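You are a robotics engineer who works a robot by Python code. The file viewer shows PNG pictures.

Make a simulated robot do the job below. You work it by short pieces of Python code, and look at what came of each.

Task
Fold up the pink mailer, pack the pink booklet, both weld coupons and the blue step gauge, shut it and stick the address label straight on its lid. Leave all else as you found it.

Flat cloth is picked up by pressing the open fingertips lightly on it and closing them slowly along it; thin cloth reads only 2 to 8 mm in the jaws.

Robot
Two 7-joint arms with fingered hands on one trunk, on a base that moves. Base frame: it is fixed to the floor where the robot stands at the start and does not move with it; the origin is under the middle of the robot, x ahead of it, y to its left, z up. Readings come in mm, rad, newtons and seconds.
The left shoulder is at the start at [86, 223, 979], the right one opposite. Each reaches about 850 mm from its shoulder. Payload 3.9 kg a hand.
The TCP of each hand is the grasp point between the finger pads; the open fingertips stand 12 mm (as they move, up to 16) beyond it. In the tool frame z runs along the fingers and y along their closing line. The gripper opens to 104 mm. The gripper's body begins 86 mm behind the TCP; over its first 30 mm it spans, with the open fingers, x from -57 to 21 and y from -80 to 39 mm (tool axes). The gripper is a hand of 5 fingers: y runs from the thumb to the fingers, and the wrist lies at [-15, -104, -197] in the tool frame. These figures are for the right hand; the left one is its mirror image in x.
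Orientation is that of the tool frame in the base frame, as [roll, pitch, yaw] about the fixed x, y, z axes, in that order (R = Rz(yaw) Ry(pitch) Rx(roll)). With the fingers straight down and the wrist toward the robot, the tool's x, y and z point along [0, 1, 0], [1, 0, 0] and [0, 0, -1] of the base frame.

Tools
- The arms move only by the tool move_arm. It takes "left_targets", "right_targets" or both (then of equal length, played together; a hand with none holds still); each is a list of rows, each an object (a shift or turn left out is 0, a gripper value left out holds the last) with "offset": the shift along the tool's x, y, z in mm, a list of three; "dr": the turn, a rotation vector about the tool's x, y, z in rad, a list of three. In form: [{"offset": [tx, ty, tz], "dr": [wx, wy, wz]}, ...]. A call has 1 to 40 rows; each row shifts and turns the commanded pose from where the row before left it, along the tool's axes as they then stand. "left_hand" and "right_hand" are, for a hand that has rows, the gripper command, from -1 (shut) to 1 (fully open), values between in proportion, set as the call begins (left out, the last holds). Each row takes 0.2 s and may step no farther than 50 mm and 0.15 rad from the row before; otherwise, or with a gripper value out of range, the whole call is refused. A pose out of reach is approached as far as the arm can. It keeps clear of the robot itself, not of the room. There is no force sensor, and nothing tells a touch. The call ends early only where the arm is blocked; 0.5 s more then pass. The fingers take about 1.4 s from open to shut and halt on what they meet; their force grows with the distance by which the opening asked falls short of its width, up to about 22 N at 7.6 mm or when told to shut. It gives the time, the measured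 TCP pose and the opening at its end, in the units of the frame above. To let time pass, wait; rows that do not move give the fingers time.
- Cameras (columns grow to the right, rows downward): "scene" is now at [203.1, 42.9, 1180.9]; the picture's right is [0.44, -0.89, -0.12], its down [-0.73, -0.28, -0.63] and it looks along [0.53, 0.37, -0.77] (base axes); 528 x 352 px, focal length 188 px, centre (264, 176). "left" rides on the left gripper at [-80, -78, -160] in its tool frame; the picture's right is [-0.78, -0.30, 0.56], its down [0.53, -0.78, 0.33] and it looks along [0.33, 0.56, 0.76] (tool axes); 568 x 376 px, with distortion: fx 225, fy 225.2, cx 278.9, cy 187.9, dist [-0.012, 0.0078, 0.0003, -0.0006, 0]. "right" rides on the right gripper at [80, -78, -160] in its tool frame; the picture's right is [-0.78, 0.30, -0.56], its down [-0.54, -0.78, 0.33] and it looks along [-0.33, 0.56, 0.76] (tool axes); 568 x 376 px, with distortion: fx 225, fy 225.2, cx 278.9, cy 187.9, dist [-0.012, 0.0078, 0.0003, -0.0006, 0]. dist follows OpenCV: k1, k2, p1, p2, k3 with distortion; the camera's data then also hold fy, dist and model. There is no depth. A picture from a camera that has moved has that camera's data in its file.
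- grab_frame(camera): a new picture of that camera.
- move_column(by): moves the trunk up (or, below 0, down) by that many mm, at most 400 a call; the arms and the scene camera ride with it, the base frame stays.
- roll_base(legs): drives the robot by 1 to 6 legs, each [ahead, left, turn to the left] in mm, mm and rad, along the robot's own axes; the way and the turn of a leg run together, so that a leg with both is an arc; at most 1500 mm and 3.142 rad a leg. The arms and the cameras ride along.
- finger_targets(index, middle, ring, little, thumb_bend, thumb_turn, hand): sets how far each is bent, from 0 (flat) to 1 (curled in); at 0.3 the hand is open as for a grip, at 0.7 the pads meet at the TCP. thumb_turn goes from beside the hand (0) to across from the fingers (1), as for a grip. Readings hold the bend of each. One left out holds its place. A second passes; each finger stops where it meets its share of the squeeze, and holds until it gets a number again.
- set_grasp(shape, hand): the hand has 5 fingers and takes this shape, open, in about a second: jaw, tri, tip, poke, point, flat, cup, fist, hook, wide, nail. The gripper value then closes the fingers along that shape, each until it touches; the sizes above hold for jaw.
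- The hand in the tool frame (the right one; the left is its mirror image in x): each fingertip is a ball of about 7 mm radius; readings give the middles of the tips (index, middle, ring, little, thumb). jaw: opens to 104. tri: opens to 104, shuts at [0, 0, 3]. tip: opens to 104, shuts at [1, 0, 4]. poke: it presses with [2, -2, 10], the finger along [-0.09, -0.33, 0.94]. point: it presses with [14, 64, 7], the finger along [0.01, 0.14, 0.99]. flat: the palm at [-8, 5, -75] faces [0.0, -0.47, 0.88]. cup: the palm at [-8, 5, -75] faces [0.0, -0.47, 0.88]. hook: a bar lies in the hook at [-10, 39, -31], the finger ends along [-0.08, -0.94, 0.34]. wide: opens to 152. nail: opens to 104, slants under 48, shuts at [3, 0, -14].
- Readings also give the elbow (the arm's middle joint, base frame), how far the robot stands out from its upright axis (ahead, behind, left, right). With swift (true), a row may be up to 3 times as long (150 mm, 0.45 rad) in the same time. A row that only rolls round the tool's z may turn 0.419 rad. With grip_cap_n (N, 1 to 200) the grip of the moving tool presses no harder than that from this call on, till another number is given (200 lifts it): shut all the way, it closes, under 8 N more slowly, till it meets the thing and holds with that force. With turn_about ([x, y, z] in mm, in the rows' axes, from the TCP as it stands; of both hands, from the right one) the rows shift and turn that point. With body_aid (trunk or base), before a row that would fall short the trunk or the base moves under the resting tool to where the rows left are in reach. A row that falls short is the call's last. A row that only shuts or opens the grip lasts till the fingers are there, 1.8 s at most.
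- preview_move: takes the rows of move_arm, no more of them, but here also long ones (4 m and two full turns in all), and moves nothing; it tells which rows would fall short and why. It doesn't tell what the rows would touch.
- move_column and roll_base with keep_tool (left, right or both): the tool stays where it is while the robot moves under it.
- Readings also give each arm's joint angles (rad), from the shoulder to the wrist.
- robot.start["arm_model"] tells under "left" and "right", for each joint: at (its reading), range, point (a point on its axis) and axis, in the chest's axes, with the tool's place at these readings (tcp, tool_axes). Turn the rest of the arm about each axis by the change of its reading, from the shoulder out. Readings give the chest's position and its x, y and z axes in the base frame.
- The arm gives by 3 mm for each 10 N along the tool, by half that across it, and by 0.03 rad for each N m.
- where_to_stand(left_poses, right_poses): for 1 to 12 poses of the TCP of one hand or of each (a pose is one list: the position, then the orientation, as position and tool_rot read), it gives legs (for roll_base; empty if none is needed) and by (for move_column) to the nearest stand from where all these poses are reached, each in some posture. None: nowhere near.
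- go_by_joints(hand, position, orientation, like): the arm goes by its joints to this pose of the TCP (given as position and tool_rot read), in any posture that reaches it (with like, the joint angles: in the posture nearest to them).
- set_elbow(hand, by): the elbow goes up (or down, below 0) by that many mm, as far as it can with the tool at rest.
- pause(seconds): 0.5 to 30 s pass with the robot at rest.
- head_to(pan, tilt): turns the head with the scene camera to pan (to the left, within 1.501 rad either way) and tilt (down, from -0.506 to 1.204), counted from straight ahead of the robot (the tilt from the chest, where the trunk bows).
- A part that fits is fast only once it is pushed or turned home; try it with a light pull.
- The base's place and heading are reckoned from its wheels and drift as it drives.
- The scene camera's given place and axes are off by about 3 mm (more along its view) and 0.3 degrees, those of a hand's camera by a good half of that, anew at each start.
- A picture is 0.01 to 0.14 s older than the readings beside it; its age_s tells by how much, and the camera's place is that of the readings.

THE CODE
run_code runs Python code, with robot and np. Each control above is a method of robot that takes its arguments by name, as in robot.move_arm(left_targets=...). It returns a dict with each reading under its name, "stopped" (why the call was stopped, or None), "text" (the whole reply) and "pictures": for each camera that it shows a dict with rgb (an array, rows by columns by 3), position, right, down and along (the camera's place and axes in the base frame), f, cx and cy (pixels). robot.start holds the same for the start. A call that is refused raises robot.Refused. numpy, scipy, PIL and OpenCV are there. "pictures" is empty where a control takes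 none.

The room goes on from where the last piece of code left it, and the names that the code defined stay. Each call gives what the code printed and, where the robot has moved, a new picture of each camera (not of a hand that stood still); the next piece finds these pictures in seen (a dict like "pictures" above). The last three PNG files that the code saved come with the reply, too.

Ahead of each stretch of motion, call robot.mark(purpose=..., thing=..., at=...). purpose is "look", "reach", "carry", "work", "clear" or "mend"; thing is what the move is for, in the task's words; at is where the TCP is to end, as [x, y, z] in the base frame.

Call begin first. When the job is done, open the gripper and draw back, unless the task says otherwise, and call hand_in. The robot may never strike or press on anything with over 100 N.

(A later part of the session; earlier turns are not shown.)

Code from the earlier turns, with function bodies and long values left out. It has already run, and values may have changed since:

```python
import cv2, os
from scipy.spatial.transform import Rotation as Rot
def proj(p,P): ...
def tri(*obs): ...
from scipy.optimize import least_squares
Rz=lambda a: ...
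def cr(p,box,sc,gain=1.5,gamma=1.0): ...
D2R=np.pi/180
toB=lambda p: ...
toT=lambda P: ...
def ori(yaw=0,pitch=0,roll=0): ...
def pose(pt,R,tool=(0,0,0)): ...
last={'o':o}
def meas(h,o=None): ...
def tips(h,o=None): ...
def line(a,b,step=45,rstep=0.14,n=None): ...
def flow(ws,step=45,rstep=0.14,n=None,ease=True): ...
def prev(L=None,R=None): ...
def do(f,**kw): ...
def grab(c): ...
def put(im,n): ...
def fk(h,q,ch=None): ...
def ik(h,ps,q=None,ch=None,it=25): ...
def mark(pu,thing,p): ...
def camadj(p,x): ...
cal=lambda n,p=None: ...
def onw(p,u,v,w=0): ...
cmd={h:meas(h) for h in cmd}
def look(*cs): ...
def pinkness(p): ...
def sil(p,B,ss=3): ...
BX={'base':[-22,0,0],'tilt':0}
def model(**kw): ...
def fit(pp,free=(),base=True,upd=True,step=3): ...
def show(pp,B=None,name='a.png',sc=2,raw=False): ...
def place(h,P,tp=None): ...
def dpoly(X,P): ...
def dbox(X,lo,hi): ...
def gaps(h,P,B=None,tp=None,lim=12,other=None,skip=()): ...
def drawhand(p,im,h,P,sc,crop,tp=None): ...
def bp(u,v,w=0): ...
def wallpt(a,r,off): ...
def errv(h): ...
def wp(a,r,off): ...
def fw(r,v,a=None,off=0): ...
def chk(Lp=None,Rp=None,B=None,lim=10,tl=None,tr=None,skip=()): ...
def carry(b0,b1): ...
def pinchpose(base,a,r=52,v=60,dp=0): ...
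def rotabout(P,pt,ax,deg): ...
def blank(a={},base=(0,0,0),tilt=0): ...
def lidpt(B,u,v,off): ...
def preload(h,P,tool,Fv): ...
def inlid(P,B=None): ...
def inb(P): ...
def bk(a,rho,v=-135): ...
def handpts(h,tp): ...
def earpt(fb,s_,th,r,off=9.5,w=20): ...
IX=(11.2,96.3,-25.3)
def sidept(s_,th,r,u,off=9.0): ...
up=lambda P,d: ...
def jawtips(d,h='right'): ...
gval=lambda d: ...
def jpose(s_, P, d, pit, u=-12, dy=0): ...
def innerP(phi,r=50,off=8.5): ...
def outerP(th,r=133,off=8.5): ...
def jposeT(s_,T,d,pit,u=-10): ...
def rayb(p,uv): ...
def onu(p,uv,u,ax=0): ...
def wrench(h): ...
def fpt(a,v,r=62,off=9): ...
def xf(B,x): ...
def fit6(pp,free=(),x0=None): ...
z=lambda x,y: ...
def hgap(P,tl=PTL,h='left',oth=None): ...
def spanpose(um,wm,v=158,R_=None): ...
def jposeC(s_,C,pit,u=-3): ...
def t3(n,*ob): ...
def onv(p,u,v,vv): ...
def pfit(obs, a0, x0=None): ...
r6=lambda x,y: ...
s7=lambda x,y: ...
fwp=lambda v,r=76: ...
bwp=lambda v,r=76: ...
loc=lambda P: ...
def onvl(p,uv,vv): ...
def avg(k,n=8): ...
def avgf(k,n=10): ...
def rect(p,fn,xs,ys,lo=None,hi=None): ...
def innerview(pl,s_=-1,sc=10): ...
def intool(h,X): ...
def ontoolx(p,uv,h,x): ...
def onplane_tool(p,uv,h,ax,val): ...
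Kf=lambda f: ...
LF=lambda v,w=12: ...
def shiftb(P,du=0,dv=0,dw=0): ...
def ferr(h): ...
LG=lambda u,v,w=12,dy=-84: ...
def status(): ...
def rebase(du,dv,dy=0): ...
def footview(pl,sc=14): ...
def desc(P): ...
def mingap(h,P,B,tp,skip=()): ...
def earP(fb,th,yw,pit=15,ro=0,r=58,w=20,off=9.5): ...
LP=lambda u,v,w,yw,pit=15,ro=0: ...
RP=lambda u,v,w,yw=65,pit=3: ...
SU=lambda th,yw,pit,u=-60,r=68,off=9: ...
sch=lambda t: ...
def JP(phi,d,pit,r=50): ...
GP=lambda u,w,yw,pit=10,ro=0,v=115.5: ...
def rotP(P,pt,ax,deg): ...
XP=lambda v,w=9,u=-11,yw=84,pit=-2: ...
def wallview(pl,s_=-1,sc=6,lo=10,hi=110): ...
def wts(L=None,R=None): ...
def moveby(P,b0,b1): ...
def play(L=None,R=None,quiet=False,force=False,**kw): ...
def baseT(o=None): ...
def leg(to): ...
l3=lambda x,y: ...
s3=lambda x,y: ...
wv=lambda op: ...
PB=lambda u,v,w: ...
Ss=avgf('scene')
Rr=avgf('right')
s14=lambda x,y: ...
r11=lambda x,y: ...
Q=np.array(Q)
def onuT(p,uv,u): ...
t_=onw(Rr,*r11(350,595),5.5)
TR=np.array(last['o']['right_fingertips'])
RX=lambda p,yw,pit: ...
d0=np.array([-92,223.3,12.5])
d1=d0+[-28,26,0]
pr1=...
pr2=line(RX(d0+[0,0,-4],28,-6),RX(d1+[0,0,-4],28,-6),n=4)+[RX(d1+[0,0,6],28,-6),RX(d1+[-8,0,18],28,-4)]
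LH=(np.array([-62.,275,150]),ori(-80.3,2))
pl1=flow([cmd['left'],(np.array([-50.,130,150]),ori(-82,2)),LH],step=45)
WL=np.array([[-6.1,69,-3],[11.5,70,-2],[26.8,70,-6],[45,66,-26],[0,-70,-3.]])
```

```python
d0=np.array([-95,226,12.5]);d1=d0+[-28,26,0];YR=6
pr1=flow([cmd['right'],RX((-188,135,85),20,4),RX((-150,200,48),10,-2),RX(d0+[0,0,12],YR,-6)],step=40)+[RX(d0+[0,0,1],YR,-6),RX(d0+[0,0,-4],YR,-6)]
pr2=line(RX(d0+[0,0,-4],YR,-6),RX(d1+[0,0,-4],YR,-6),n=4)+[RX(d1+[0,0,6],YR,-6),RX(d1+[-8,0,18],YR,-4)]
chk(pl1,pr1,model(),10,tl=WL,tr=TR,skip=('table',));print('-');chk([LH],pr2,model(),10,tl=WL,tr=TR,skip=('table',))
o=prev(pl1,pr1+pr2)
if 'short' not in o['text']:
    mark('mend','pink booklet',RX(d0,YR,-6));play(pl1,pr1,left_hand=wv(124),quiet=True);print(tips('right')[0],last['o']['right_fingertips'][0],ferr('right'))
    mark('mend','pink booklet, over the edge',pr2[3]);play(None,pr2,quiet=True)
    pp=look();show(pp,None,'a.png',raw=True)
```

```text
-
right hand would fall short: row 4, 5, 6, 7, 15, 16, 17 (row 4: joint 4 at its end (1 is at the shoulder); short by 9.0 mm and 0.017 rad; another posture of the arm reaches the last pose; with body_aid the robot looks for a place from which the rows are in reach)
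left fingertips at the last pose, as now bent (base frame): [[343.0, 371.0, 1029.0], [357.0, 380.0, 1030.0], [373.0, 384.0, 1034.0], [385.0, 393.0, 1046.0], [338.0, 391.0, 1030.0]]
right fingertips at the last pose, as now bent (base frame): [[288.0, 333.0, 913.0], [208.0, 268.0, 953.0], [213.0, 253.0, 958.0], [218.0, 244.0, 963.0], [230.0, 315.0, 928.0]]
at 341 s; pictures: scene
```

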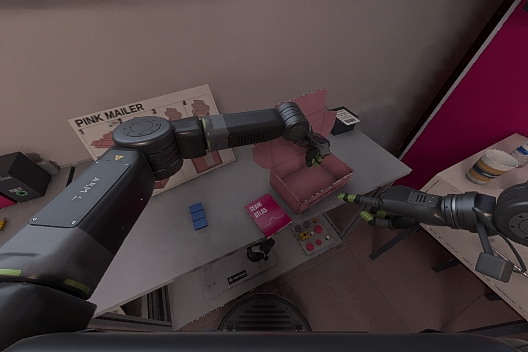

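```python
P_,R_,pts,axs=fk('right',last['o']['right_joint angles']);print(pts.round(0),np.linalg.norm(pts[5]-pts[1]))
SH=pts[1]
def wd(P,h='right'):
    pts=fk(h,last['o'][h+'_joint angles'])[2];return round(np.linalg.norm(P[0]+P[1]@np.array([-15 if h=='right' else 15,-104,-197.])-pts[1]))
print([wd(P) for P in pr1+pr2],wd(meas('right')))
for yw in(10,25,40,55):
  for pit in(0,10,20):
    Ps=[RX((-128,220,10),yw,pit),RX((-154,250,10),yw,pit)]
    q=ik('right',line(cmd['right'],Ps[0])+Ps[1:])
    print(yw,pit,[wd(P) for P in Ps],mingap('right',Ps[0],model(),TR,[('table','i3')]),q[-1][0].round(2),round(q[-1][1]))
```

```text
[[-487.  252.  349.]
 [-517.  189.  349.]
 [-580.  113.  342.]
 [-711.  -75.  324.]
 [-612.  -71.  323.]
 [-413.  -20.  327.]
 [-377.   -5.  289.]] 234.72502468258915
[232, 232, 232, 229, 220, 218, 232, 261, 278, 284, 286, 280, 274, 269, 263, 258, 242] 234
10 0 [260, 239] (17, 'table-i2') [ 0.8  0.8 -1.7  2.5  0.2 -1.3  1.1] 0
10 10 [268, 250] (14, 'table-i2') [ 0.6  0.9 -1.6  2.5 -0.2 -1.1  1.2] 0
10 20 [291, 276] (11, 'table-i2') [ 0.5  0.9 -1.6  2.4 -0.5 -1.   1.3] 0
25 0 [286, 259] (17, 'table-i2') [ 0.9  1.  -1.7  2.4  0.4 -1.   0.8] 0
25 10 [296, 271] (14, 'table-i2') [ 0.7  1.  -1.6  2.4  0.1 -0.8  0.8] 0
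25 20 [318, 296] (10, 'table-r1') [ 0.5  1.1 -1.5  2.3 -0.2 -0.5  1. ] 0
40 0 [325, 295] (3, 'efL-l1') [ 1.   1.  -1.6  2.3  0.8 -0.8  0.3] 0
40 10 [337, 309] (7, 'f-l1') [ 0.9  1.1 -1.6  2.2  0.7 -0.5  0.2] 0
40 20 [360, 333] (-3, 'table-r1') [ 0.7  1.1 -1.5  2.2  0.6 -0.2  0.2] 0
55 0 [370, 338] (-10, 'f-palm') [ 1.1  1.  -1.7  2.1  1.3 -0.7 -0.3] 0
55 10 [386, 355] (-12, 'f-palm') [ 1.   1.  -1.6  2.1  1.4 -0.5 -0.5] 0
55 20 [409, 379] (-9, 'f-l1') [ 0.8  1.  -1.5  2.   1.8 -0.4 -1.1] 0
at 341 s; pictures: none, as the robot has not moved
```

```python
d0=np.array([-126,222,12.5]);d1=d0+[-27,30,0];YR=28;PT_=7
pr1=flow([cmd['right'],RX((-186,135,88),26,7),RX((-156,195,48),YR,7),RX(d0+[0,0,12],YR,PT_)],step=40)+[RX(d0+[0,0,1],YR,PT_),RX(d0+[0,0,-5],YR,PT_)]
pr2=line(RX(d0+[0,0,-5],YR,PT_),RX(d1+[0,0,-5],YR,PT_),n=4)+[RX(d1+[0,0,6],YR,PT_),RX(d1+[-14,-4,14],YR,10)]
chk(pl1,pr1,model(),10,tl=WL,tr=TR,skip=('table',));print('-');chk([LH],pr2,model(),10,tl=WL,tr=TR,skip=('table',));print([wd(P) for P in pr1+pr2])
o=prev(pl1,pr1+pr2)
if 'short' not in o['text']:
    mark('mend','pink booklet',RX(d0,YR,PT_));play(pl1,pr1,left_hand=wv(124),quiet=True);print(tips('right')[0],last['o']['right_fingertips'][0],ferr('right'))
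    mark('mend','pink booklet, over the edge',pr2[3]);play(None,pr2,quiet=True)
    pp=look();show(pp,None,'a.png',raw=True)
```

```text
-
[236, 242, 249, 255, 258, 265, 280, 290, 297, 301, 294, 287, 281, 275, 267, 258]
every row is in reach
left fingertips at the last pose, as now bent (base frame): [[343.0, 371.0, 1029.0], [357.0, 380.0, 1030.0], [373.0, 384.0, 1034.0], [385.0, 393.0, 1046.0], [338.0, 391.0, 1030.0]]
right fingertips at the last pose, as now bent (base frame): [[255.0, 316.0, 910.0], [202.0, 221.0, 923.0], [211.0, 208.0, 928.0], [219.0, 200.0, 933.0], [208.0, 277.0, 909.0]]
[-119.5  224.6   12. ] [12.3, 99.9, -29.1] ('shift', array([ 4.6, -0.3, -0.4]), 'M', array([-0. , -0.3, -0.1]))
at 346 s; pictures: scene, right, left, a.png
```

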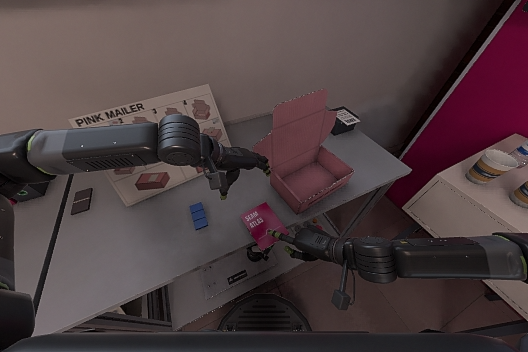

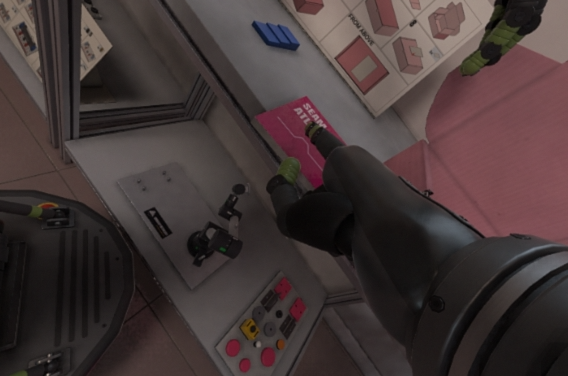

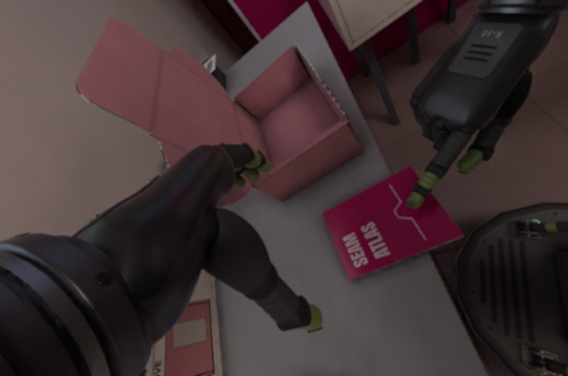

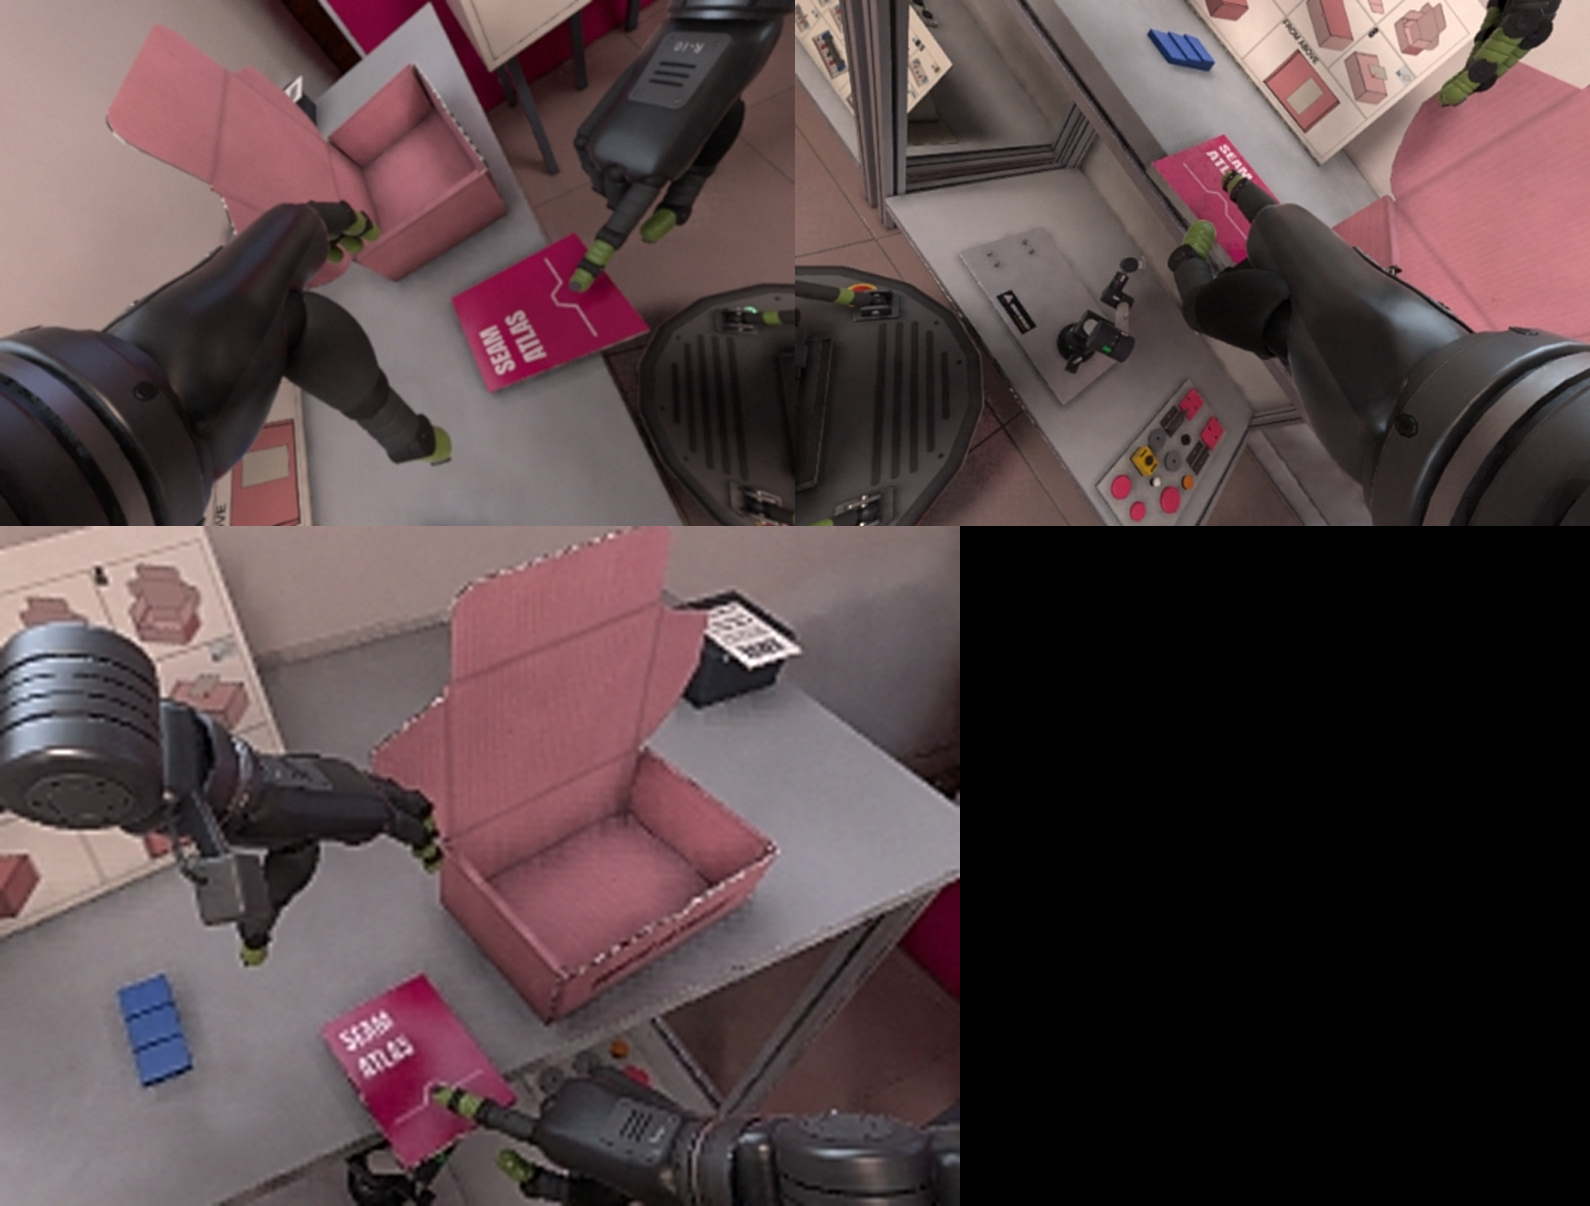

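```python
Ll=avgf('left',4)
def pinkquad(p,box,w):
    im=p['f32'][box[1]:box[3],box[0]:box[2]];big=cv2.resize(im,None,fx=4,fy=4,interpolation=cv2.INTER_CUBIC)
    return big
put(cr(Ll,(310,150,480,290),6,1.8),'a.png')
Q=np.array([onw(Ll,x/1.4,y/1.4,5.5) for x,y in((452,298),(575,232),(650,331),(490,392))]);print(Q.round(1),np.linalg.norm(Q-np.roll(Q,1,0),axis=1))
cQ=Q.mean(0);e=(Q[0]+Q[3]-Q[1]-Q[2]);e/=np.linalg.norm(e);ybk=np.arctan2(e[1],e[0])/D2R;print(cQ,ybk)
fm=cQ-67*e;nrm=np.array([-e[1],e[0],0])
tipu=fm+13*e;tipu[2]=0
print('tip under',tipu)
a0=tipu+[-32,-17,22];a1=tipu+[-30,-16,-15];a2=tipu+[0,0,-14]
pr=flow([cmd['right'],RX(a0,30,16),RX(a1,32,24),RX(a2,32,26)],step=22)+[RX(tipu+[0,0,-4],32,26),RX(tipu+[1,0,4],32,25),RX(tipu+[2,0,10],32,24)]
print([wd(P) for P in pr]);chk(None,pr,{'bk':Q,'bk2':Q-[0,0,8],**model()},5,tr=TR);o=prev(None,pr)
```

```text
[[ -45.9  208.1    5.5]
 [-178.6  192.3    5.5]
 [-189.6  292.3    5.5]
 [ -57.6  307.1    5.5]] [ 99.7 133.6 100.6 132.9]
[-117.9  250.     5.5] 6.586429972535279
tip under [-171.6  243.8    0. ]
[256, 261, 274, 299, 325, 335, 341, 344, 336, 326, 318]
6 ['R:bk2-i3 4']
7 ['R:bk2-i2 -0']
8 ['R:bk-i2 -2', 'R:bk2-i3 -6']
9 ['R:bk-i3 -6', 'R:bk2-i3 -1']
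10 ['R:bk-i3 -3']
every row is in reach
right fingertips at the last pose, as now bent (base frame): [[255.0, 313.0, 897.0], [208.0, 213.0, 880.0], [217.0, 200.0, 884.0], [225.0, 192.0, 888.0], [211.0, 270.0, 878.0]]
at 346 s; pictures: scene, a.png
```

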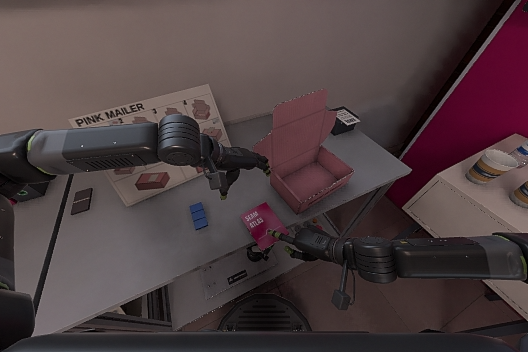

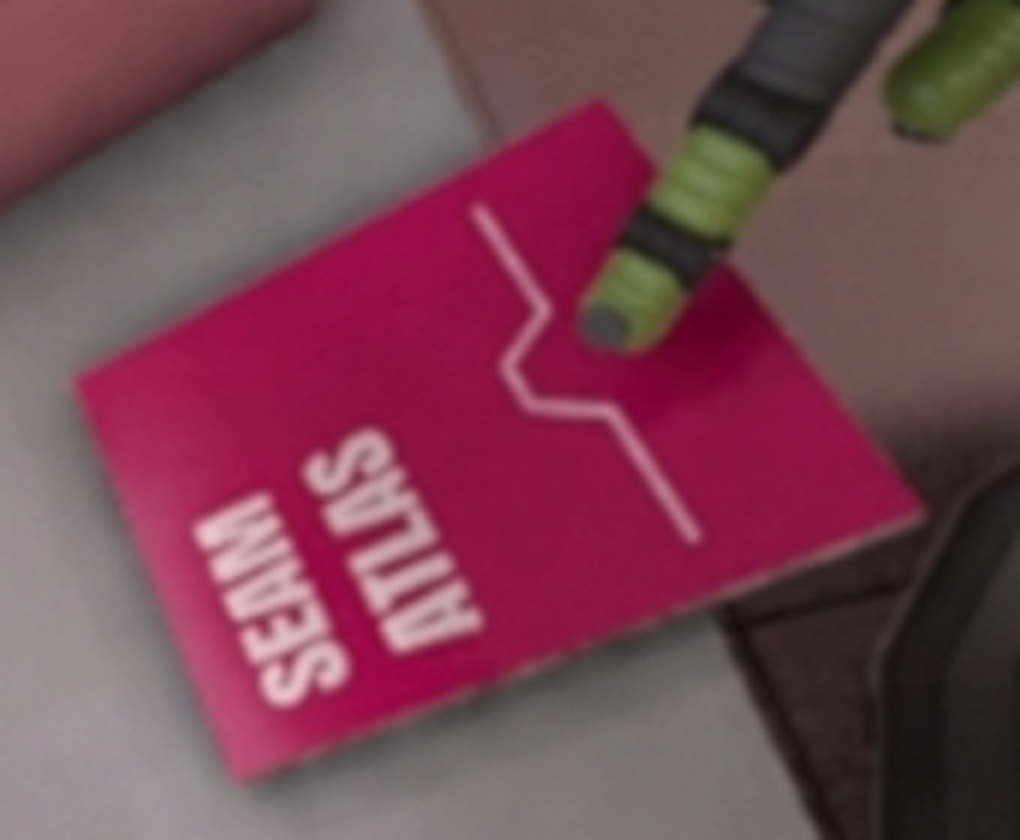

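```python
Rt=Rot.from_rotvec(nrm*9*D2R).as_matrix()
GB=pose(np.r_[(cQ-3*e)[:2],5.6],Rt@ori(ybk-90,2),(0,0,3.5))
print((GB[1]@np.array([0,0,-1.])).round(2),[(GB[0]+GB[1]@t).round(1) for t in jawtips(114,'left')])
pl1=flow([cmd['left'],up(GB,70),up(GB,32)],n=len(pr))
chk(pl1+[GB],pr,model(),10,tl=WL,tr=TR,skip=('table',))
mark('mend','pink booklet',GB);play(pl1,pr,quiet=True);print(tips('right')[0],last['o']['right_fingertips'][0],meas('left')[0]-cmd['left'][0])
pp=look();far=(Q[0]+Q[3])/2-[0,0,8];Qt=(Q-far)@Rt.T+far
show(pp,{'a':Qt},'a.png')
```

```text
[0.1 0.1 1. ] [array([-119.9,  192.9,    8.9]), array([-103.4,  194.8,    5.3]), array([-86. , 195.9,   6.7]), array([-68.8, 201.3,  22.6]), array([-127.6,  306.7,    5.1])]
[-167.4  243.9   12. ] [12.2, 98.3, -27.3] [2.4 0.8 0.6]
at 348 s; pictures: scene, right, left, a.png
```

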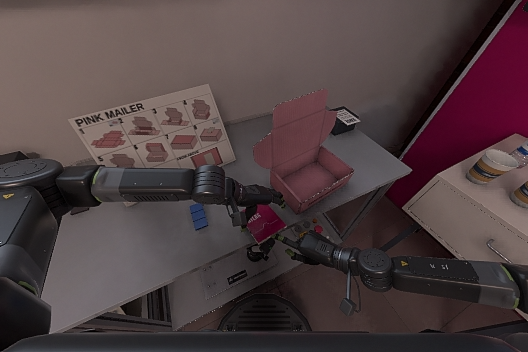

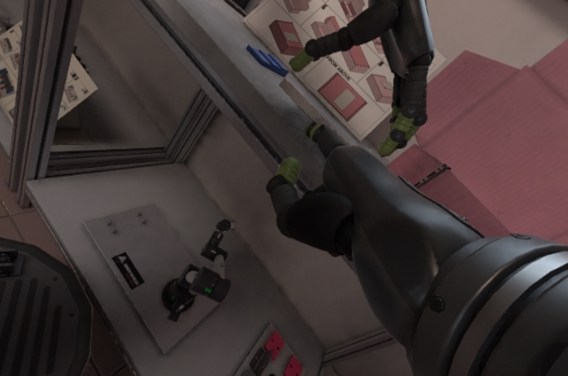

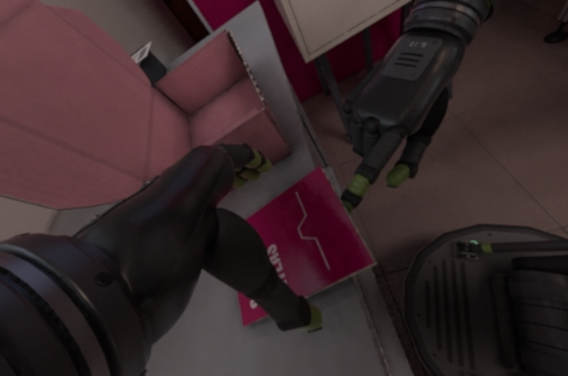

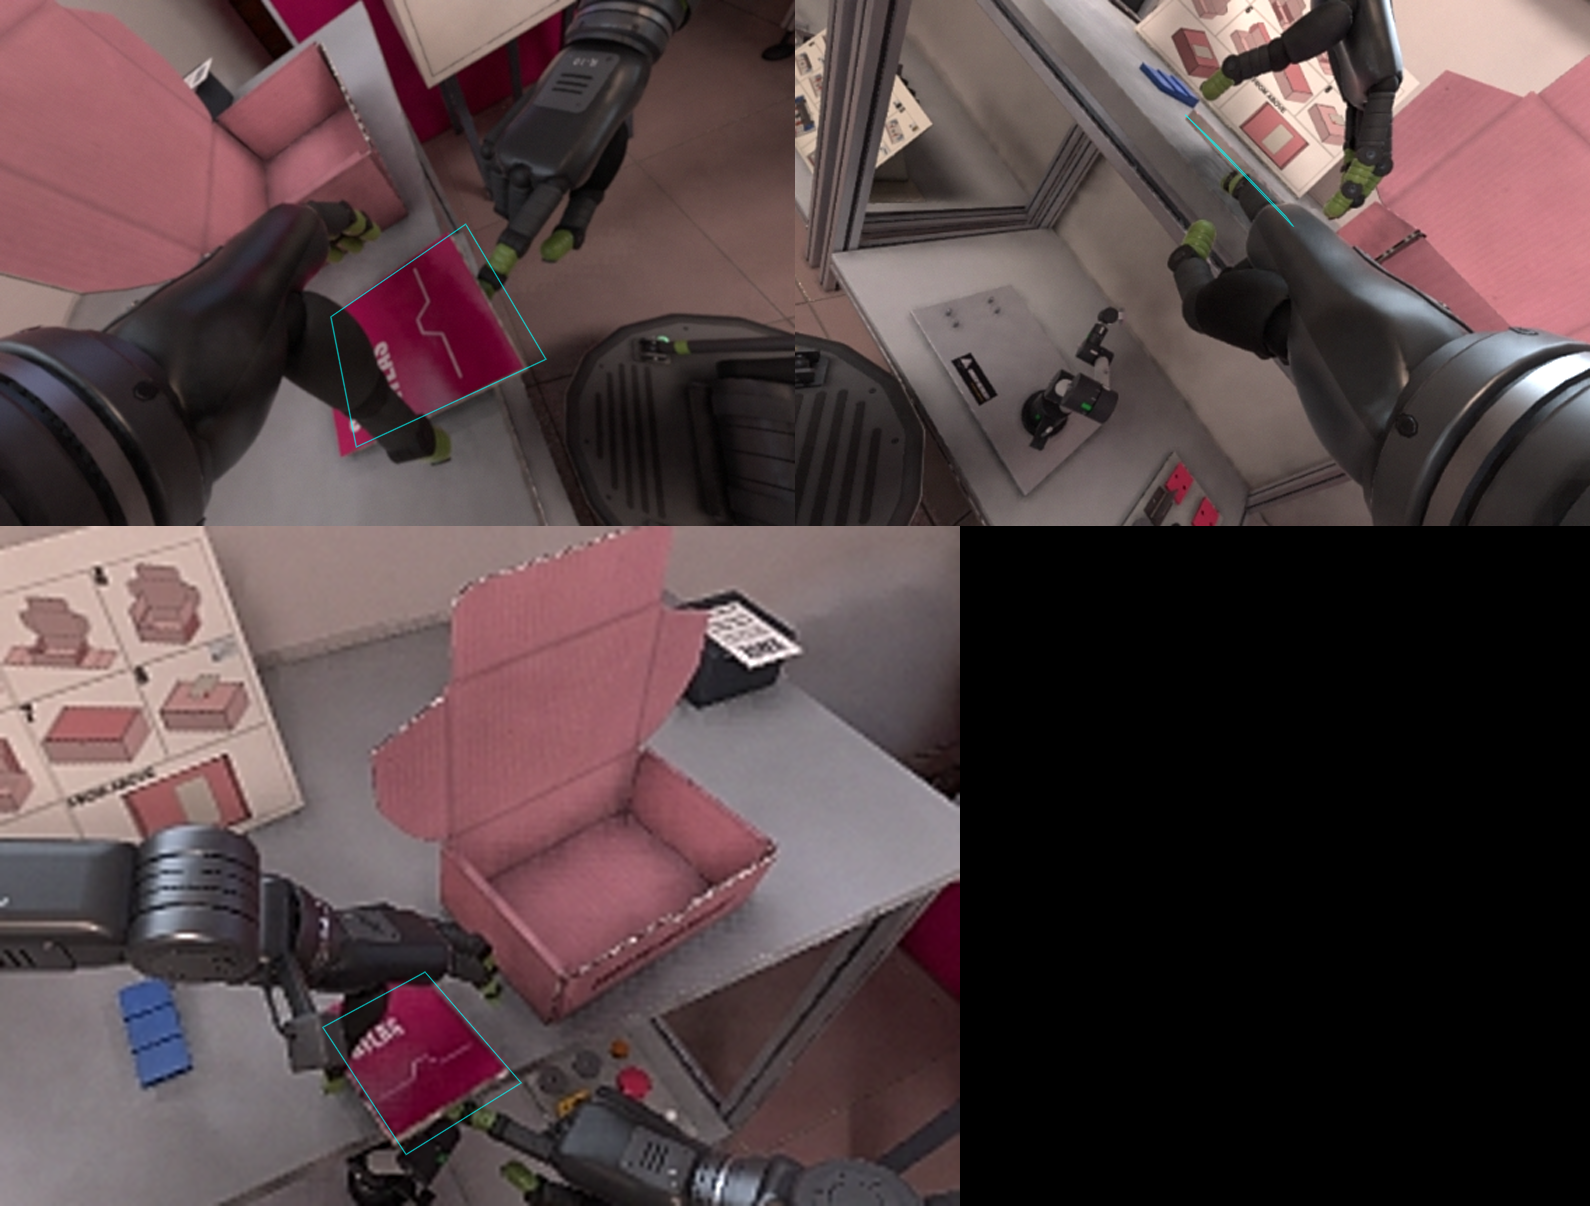

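```python
Ll=pp['left'];Ss=pp['scene'];s4=lambda x,y:(160+x/4,90+(y-526)/4)
C2=[]
for n,a,b in(('FR',(447,237),(507,1068)),('FL',(523,372),(392,1138))):
    X,e_=tri((Ll,a[0]/1.4,a[1]/1.4),(Ss,*s4(*b)));C2.append(toT(X));print(n,toT(X).round(1),e_.round(1))
BLc=onw(Ll,341/1.4,456/1.4,5.5);print(BLc)
put(cr(avgf('right',4),(260,50,400,170),7,2.2),'a.png')
```

```text
FR [-160.5  196.    25.8] [0.1 0.1]
FL [-174.   297.1   32.6] [0.6 0.6]
[-44.  310.1   5.5]
at 348 s; pictures: a.png
```

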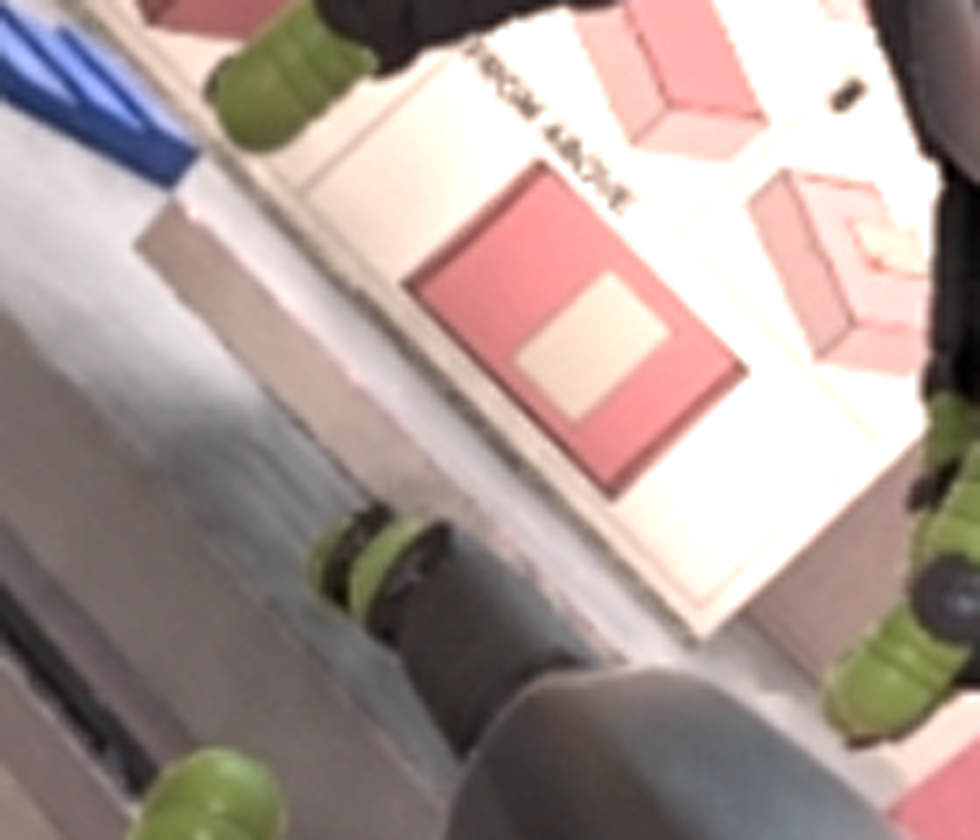

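```python
ybk=6.8;e=np.array([np.cos(ybk*D2R),np.sin(ybk*D2R),0]);nrm=np.array([-e[1],e[0],0]);cQ=np.array([-102.,254.3,0])
Rt=Rot.from_rotvec(nrm*9*D2R).as_matrix()
GB=pose(np.r_[(cQ-5*e)[:2],6.6],Rt@ori(ybk-90,2),(0,0,3.5));GBc=(GB[0]-[2,0,0],GB[1])
print(gaps('left',GB,model(),WL,10,skip=('table',)))
play([up(GBc,20),up(GBc,7),GBc],None,quiet=True);print(meas('left')[0]-GB[0],[t.round(1) for t in tips('left')])
play([GBc],None,left_hand=-1,grip_cap_n=12,quiet=True);print([t.round(1) for t in tips('left')],last['o']['left_width'],last['o']['time_s'])
pp=look();put(np.hstack([cr(pp['left'],(180,110,420,350),3,1.8),cr(avgf('right',4),(250,40,430,220),4,2.2)]),'a.png')
```

```text
[]
[0.6 1.  0.9] [array([-103. ,  187.2,   17.2]), array([-86.5, 187.3,  14.3]), array([-70.2, 190.1,  15.9]), array([-51.1, 194.9,  33.5]), array([-114.1,  325. ,   11.8])]
[array([-104.8,  198. ,   11.1]), array([-88.5, 202.8,   7.4]), array([-72.6, 205.1,   8.9]), array([-56.3, 212.6,  21.1]), array([-113.6,  313.3,    7.8])] 92.3 350.7
at 351 s; pictures: scene, right, left, a.png
```

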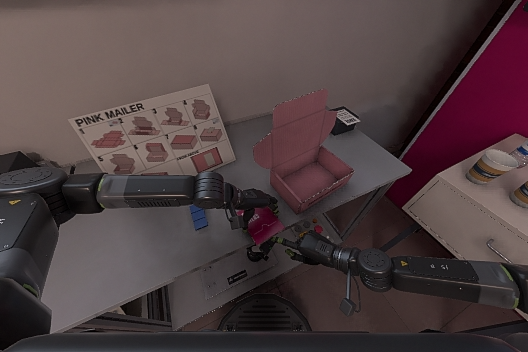

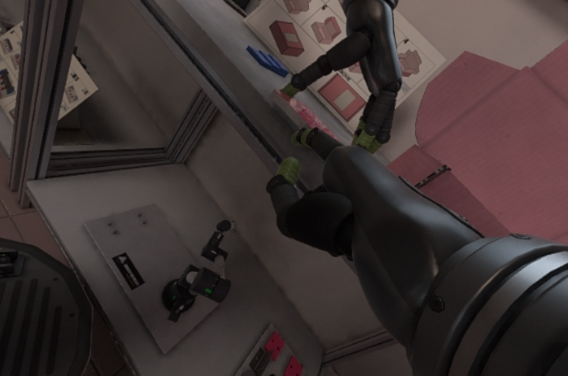

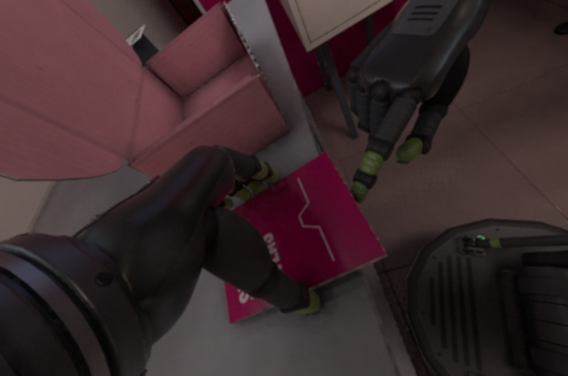

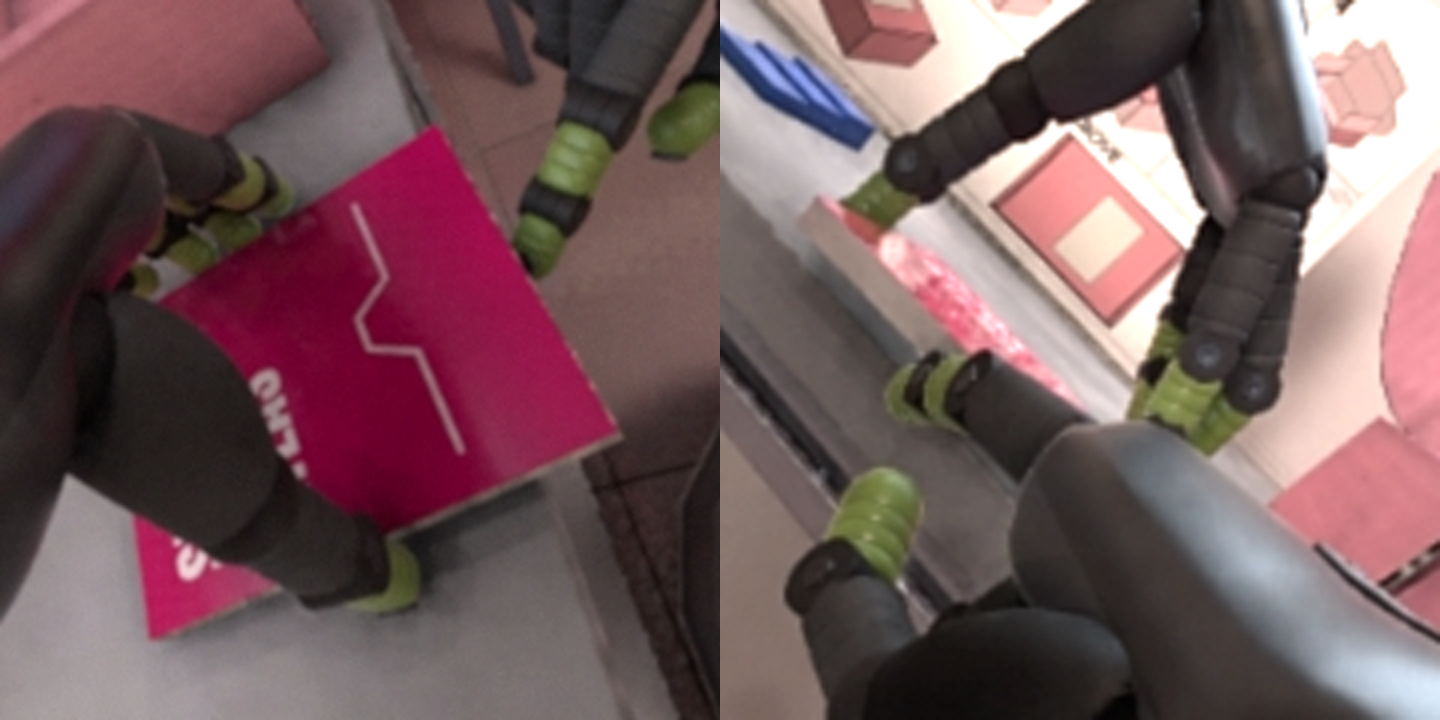

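```python
Ll=pp['left'];Rr=pp['right'];l3=lambda x,y:(180+x/3,110+y/3)
X,e_=tri((Ll,*l3(616,432)),(Rr,250+100/4,40+197/4));print(toT(X).round(1),e_)
loc_=np.array([[-67,-50,0],[-67,50,0],[67,50,0]])
def rs(x):
    Rm=Rot.from_rotvec(x[3:]*D2R).as_matrix();P=loc_@Rm.T+x[:3]
    return np.r_[(proj(Ll,toB(P))-[l3(435,127),l3(616,432),l3(150,636)]).ravel(),(proj(Rr,toB(P[1]))[0]-[275,89.25]),(P[2,2]-7.5)*0.5,x[3]*0.3]
s=least_squares(rs,[-102,254,15,0,7,7]);print(s.x.round(1),s.fun.round(1))
mb=meas('left');Rb_=Rot.from_rotvec(s.x[3:]*D2R).as_matrix();BKt=mb[1].T@(s.x[:3]-mb[0]);BKR=mb[1].T@Rb_
fit(pp,['b']);by=BX['base'][2]
PB=lambda u,v,w:pose(bp(u,v,w),Rz(by*D2R)@BKR.T,BKt)   # w: top face of the booklet
tl=np.array(last['o']['left_fingertips']);P=PB(3,0,20);print([inb(P[0]+P[1]@t).round(1) for t in tl],desc(P),gaps('left',P,model(),tl,12))
```

```text
[-173.3  299.2   16.8] [0.4 0.4]
[-101.1  256.6   10.5    0.7    4.7    6.4] [ 1.  -0.7 -0.1  0.1 -0.4  0.8  0.7  0.6 -0.8  0.2]
base [-37.7  27.2   8. ] tilt 0 {'f': 86.0, 'fl': 0.0, 'b': 86.6, 'lid': -0.6, 'ebR': 90.0, 'efR': 90.0, 'oR': 90.0, 'iR': 180.0, 'ebL': 88.0, 'efL': 88.0, 'oL': 90.0, 'iL': 180.0}
[array([ -7.4, -57.8,  20.6]), array([  9.6, -54.9,  18.3]), array([ 25.6, -54.4,  21. ]), array([ 41.6, -48.6,  34.5]), array([-2.8, 57.7, 15.9])] (array([-2., -1., 20.]), 'yaw,roll,pitch', array([-90.,  -4.,   3.])) ['floor-t2 8', 'table-t2 10']
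at 351 s; pictures: none, as the robot has not moved
```

```python
def bkfit(Ll,Rr,uvL,uvR,x0):
    def rs(x):
        Rm=Rot.from_rotvec(x[3:]*D2R).as_matrix();P=loc_@Rm.T+x[:3]
        return np.r_[(proj(Ll,toB(P))-uvL).ravel(),(proj(Rr,toB(P[1]))[0]-uvR)]
    return least_squares(rs,x0)
La=avgf('left',4)
c0=cmd['left'];Lv=rotP(c0,meas('left')[0],nrm,-4)
mark('carry','pink booklet',PB(3,0,14))
play([up(c0,7),up(rotP(c0,meas('left')[0],nrm,-2),16),up(Lv,24)],None,left_hand=-1,grip_cap_n=7,quiet=True);t1=last['o']['time_s']
Lb=avgf('left',4);Rb2=avgf('right',4);print(last['o']['left_width'],last['o']['left_fingertips'],tl.tolist(),t1)
put(np.hstack([cr(La,(200,130,400,340),4,1.8),cr(Lb,(200,130,400,340),4,1.8)]),'a.png');put(cr(Rb2,(250,20,430,200),5,2.2),'b.png')
```

```text
97.9 [[-4.6, 54.0, 4.1], [10.6, 53.7, 3.8], [26.6, 53.0, -0.5], [42.7, 47.4, -14.3], [-0.7, -57.8, 1.7]] [[-5.7, 56.6, 3.1], [11.4, 53.7, 4.0], [27.1, 53.5, 0.1], [42.1, 48.5, -14.8], [-0.5, -58.9, 1.0]] 351.8
at 352 s; pictures: scene, right, left, a.png, b.png
```

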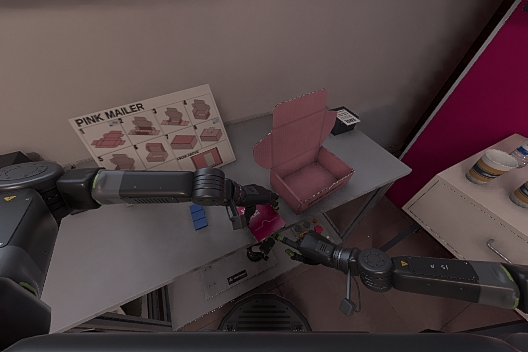

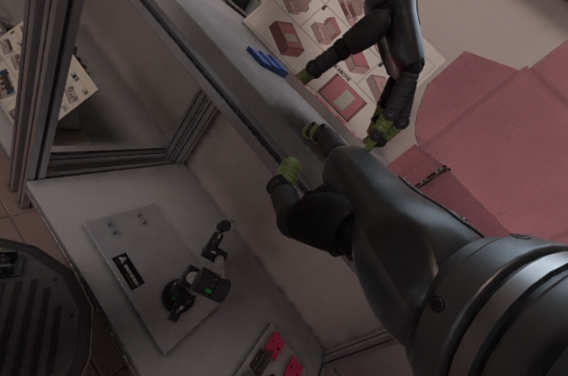

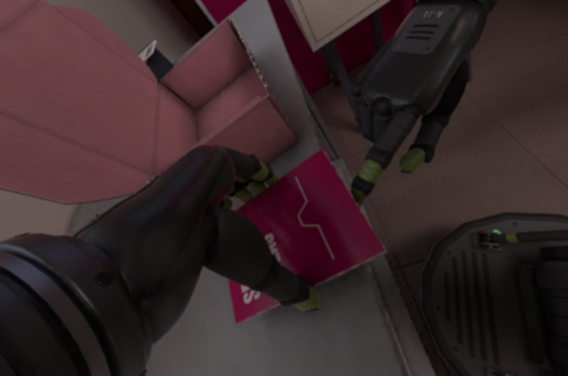

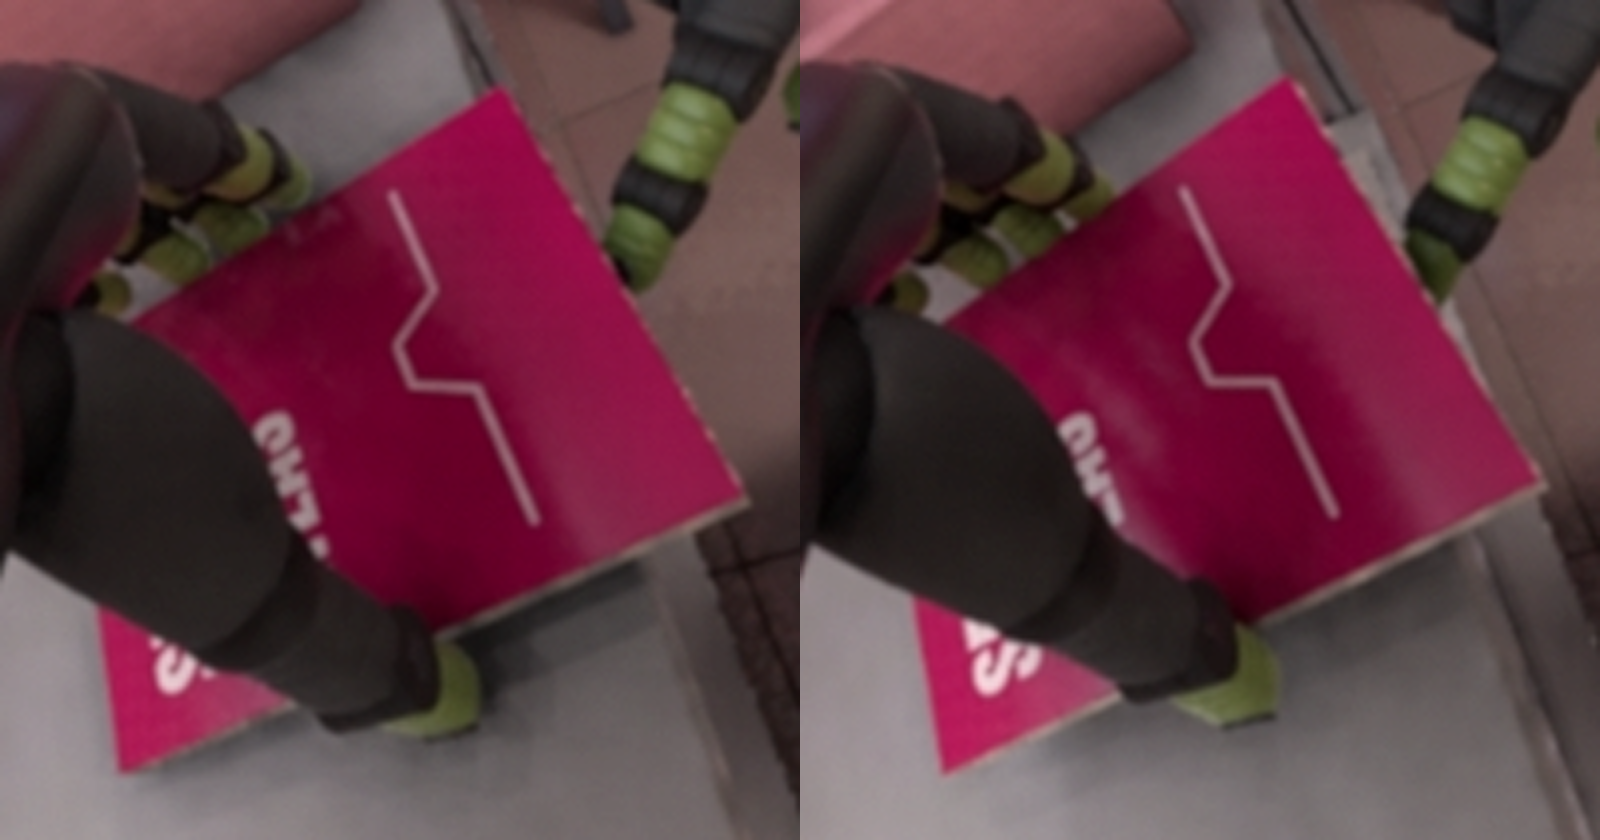

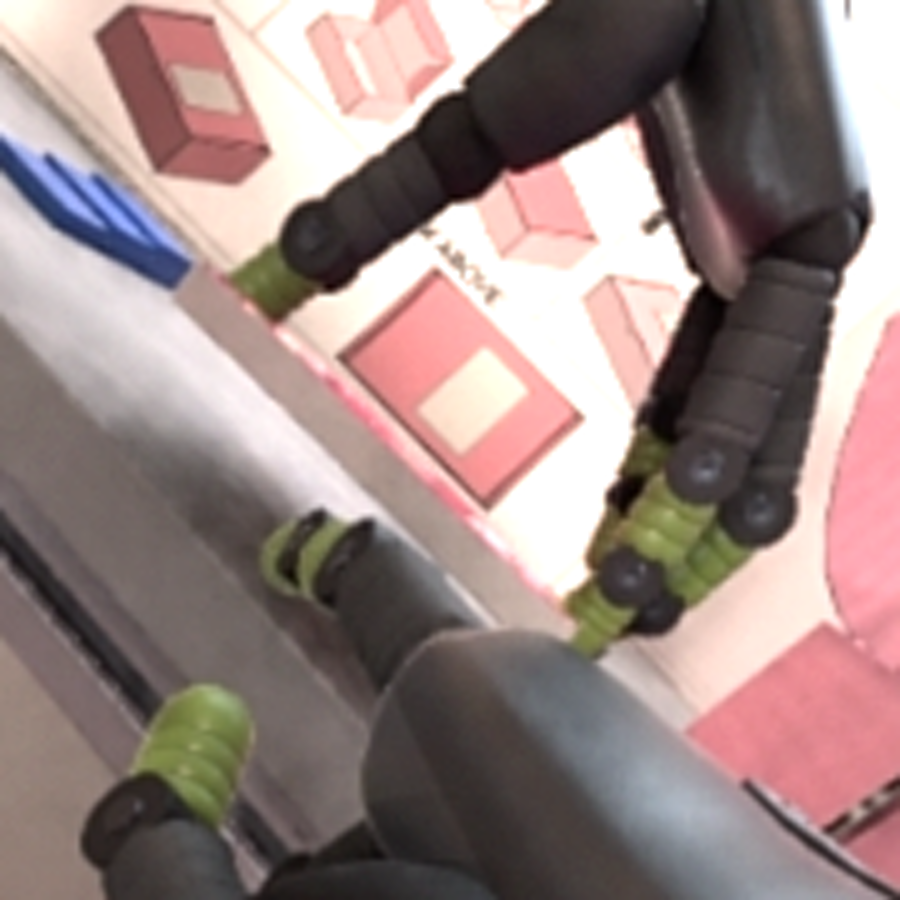

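```python
do('pause',seconds=1.5);Lc=avgf('left',4)
def shiftpx(A,B,box):
    a=A['f32'][box[1]:box[3],box[0]:box[2]].mean(2);b=B['f32'][box[1]:box[3],box[0]:box[2]].mean(2)
    Wm=np.eye(2,3,dtype=np.float32)
    try: cv2.findTransformECC(a.astype(np.float32),b.astype(np.float32),Wm,cv2.MOTION_TRANSLATION,(3,100,1e-5),None,1)
    except Exception as ex: return 'fail'
    return Wm[:,2].round(2)
for n,b in(('zig',(290,180,325,240)),('zig2',(310,225,345,268)),('S',(238,283,262,308)),('thumb',(285,280,325,315))): print(n,shiftpx(Lb,Lc,b),shiftpx(La,Lb,b))
print(last['o']['left_width'],last['o']['left_fingertips'],last['o']['time_s'])
```

```text
zig [-0.1  0.5] [-1.3 -1.2]
zig2 [-0.4  0.5] [-0.4 -1.1]
S [ 0.  -0.5] [ 5.3 -3.6]
thumb [-0.7  0.1] [-1.  -6.6]
95.7 [[-5.7, 52.9, 3.9], [10.6, 53.7, 3.8], [26.6, 53.0, -0.5], [42.7, 47.4, -14.3], [-0.1, -58.6, 2.3]] 353.3
at 353 s; pictures: scene
```

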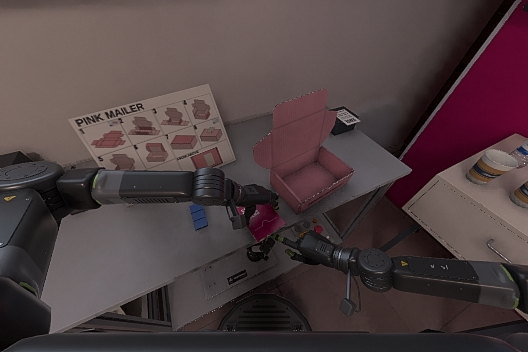

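```python
s=bkfit(Lc,Rb2,[(321.8,149.3),(385.8,250.5),(235.8,323)],[291,72.4],[-102,254,35,0,3,7]);print(s.x.round(1),s.fun.round(1))
mb=meas('left');Rb_=Rot.from_rotvec(s.x[3:]*D2R).as_matrix();BKt=mb[1].T@(s.x[:3]-mb[0]);BKR=mb[1].T@Rb_;print(BKt,Rot.from_matrix(BKR).as_euler('xyz',degrees=True))
tl=np.array(last['o']['left_fingertips']);P=PB(3,0,13);print([inb(P[0]+P[1]@t).round(1) for t in tl],desc(P),gaps('left',P,model(),tl,12),inb(s.x[:3]))
pl_=flow([cmd['left'],PB(-26,226,85),PB(-18,180,114),PB(-8,70,118),PB(0,8,104),PB(2,0,70),PB(3,0,30)],step=40)
for P in pl_:
    c=(np.array([[a,b,z] for a in(-67,0,67) for b in(-50,0,50) for z in(0,-10)])@(P[1]@BKR).T)+P[0]+P[1]@BKt
    d={k:dpoly(c,Q_).min() for k,Q_ in model().items() if k in('f','b','lid','wL','oL','sL','iL','iR')};k=min(d,key=d.get);print(k,round(d[k]),end='; ')
chk(pl_,None,model(),8,tl=tl);o=prev(pl_)
```

```text
[-100.5  255.6   34.6   -1.     4.     7.8] [ 0.8 -0.7 -0.4  0.2  0.1  0.7  0.5  0.5]
[ 5.6 -1.  -0.5] [-178.5    1.2   -0.9]
[array([ -9.3, -53.8,  10.2]), array([  7. , -54.9,  10. ]), array([ 23.1, -54.3,  13.9]), array([ 39.6, -48.6,  27.3]), array([-1.8, 57.6,  8.8])] (array([-3., -1., 13.]), 'yaw,roll,pitch', array([-91.,  -1.,   1.])) ['floor-t2 1', 'table-t2 3'] [-30.6 234.9  34.6]
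oL 63; wL 50; oL 35; iL 29; lid 30; lid 27; lid 23; lid 18; b 13; b 10; b 9; every row is in reach
left fingertips at the last pose, as now bent (base frame): [[475.0, 104.0, 912.0], [489.0, 112.0, 911.0], [503.0, 120.0, 915.0], [515.0, 132.0, 929.0], [427.0, 206.0, 910.0]]
at 353 s; pictures: scene
```

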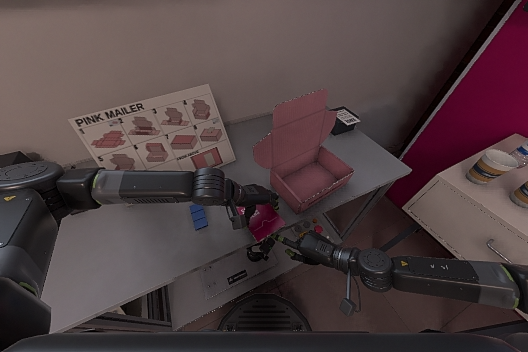

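```python
play(pl_,None,quiet=True);m=meas('left');print(inb(m[0]+m[1]@BKt).round(1),last['o']['left_width'])
pp=look();fit(pp,['b'],upd=False);B=model();B['bk']=np.array([[-67,-50,0],[-67,50,0],[67,50,0],[67,-50,0]])@(m[1]@BKR).T+m[0]+m[1]@BKt;show(pp,B,'a.png')
```

```text
[ 4.8 -0.5 32.6] 95.5
base [-37.6  25.7   7.7] tilt 0 {'f': 86.0, 'fl': 0.0, 'b': 85.9, 'lid': -0.6, 'ebR': 90.0, 'efR': 90.0, 'oR': 90.0, 'iR': 180.0, 'ebL': 88.0, 'efL': 88.0, 'oL': 90.0, 'iL': 180.0}
at 357 s; pictures: scene, left, a.png
```

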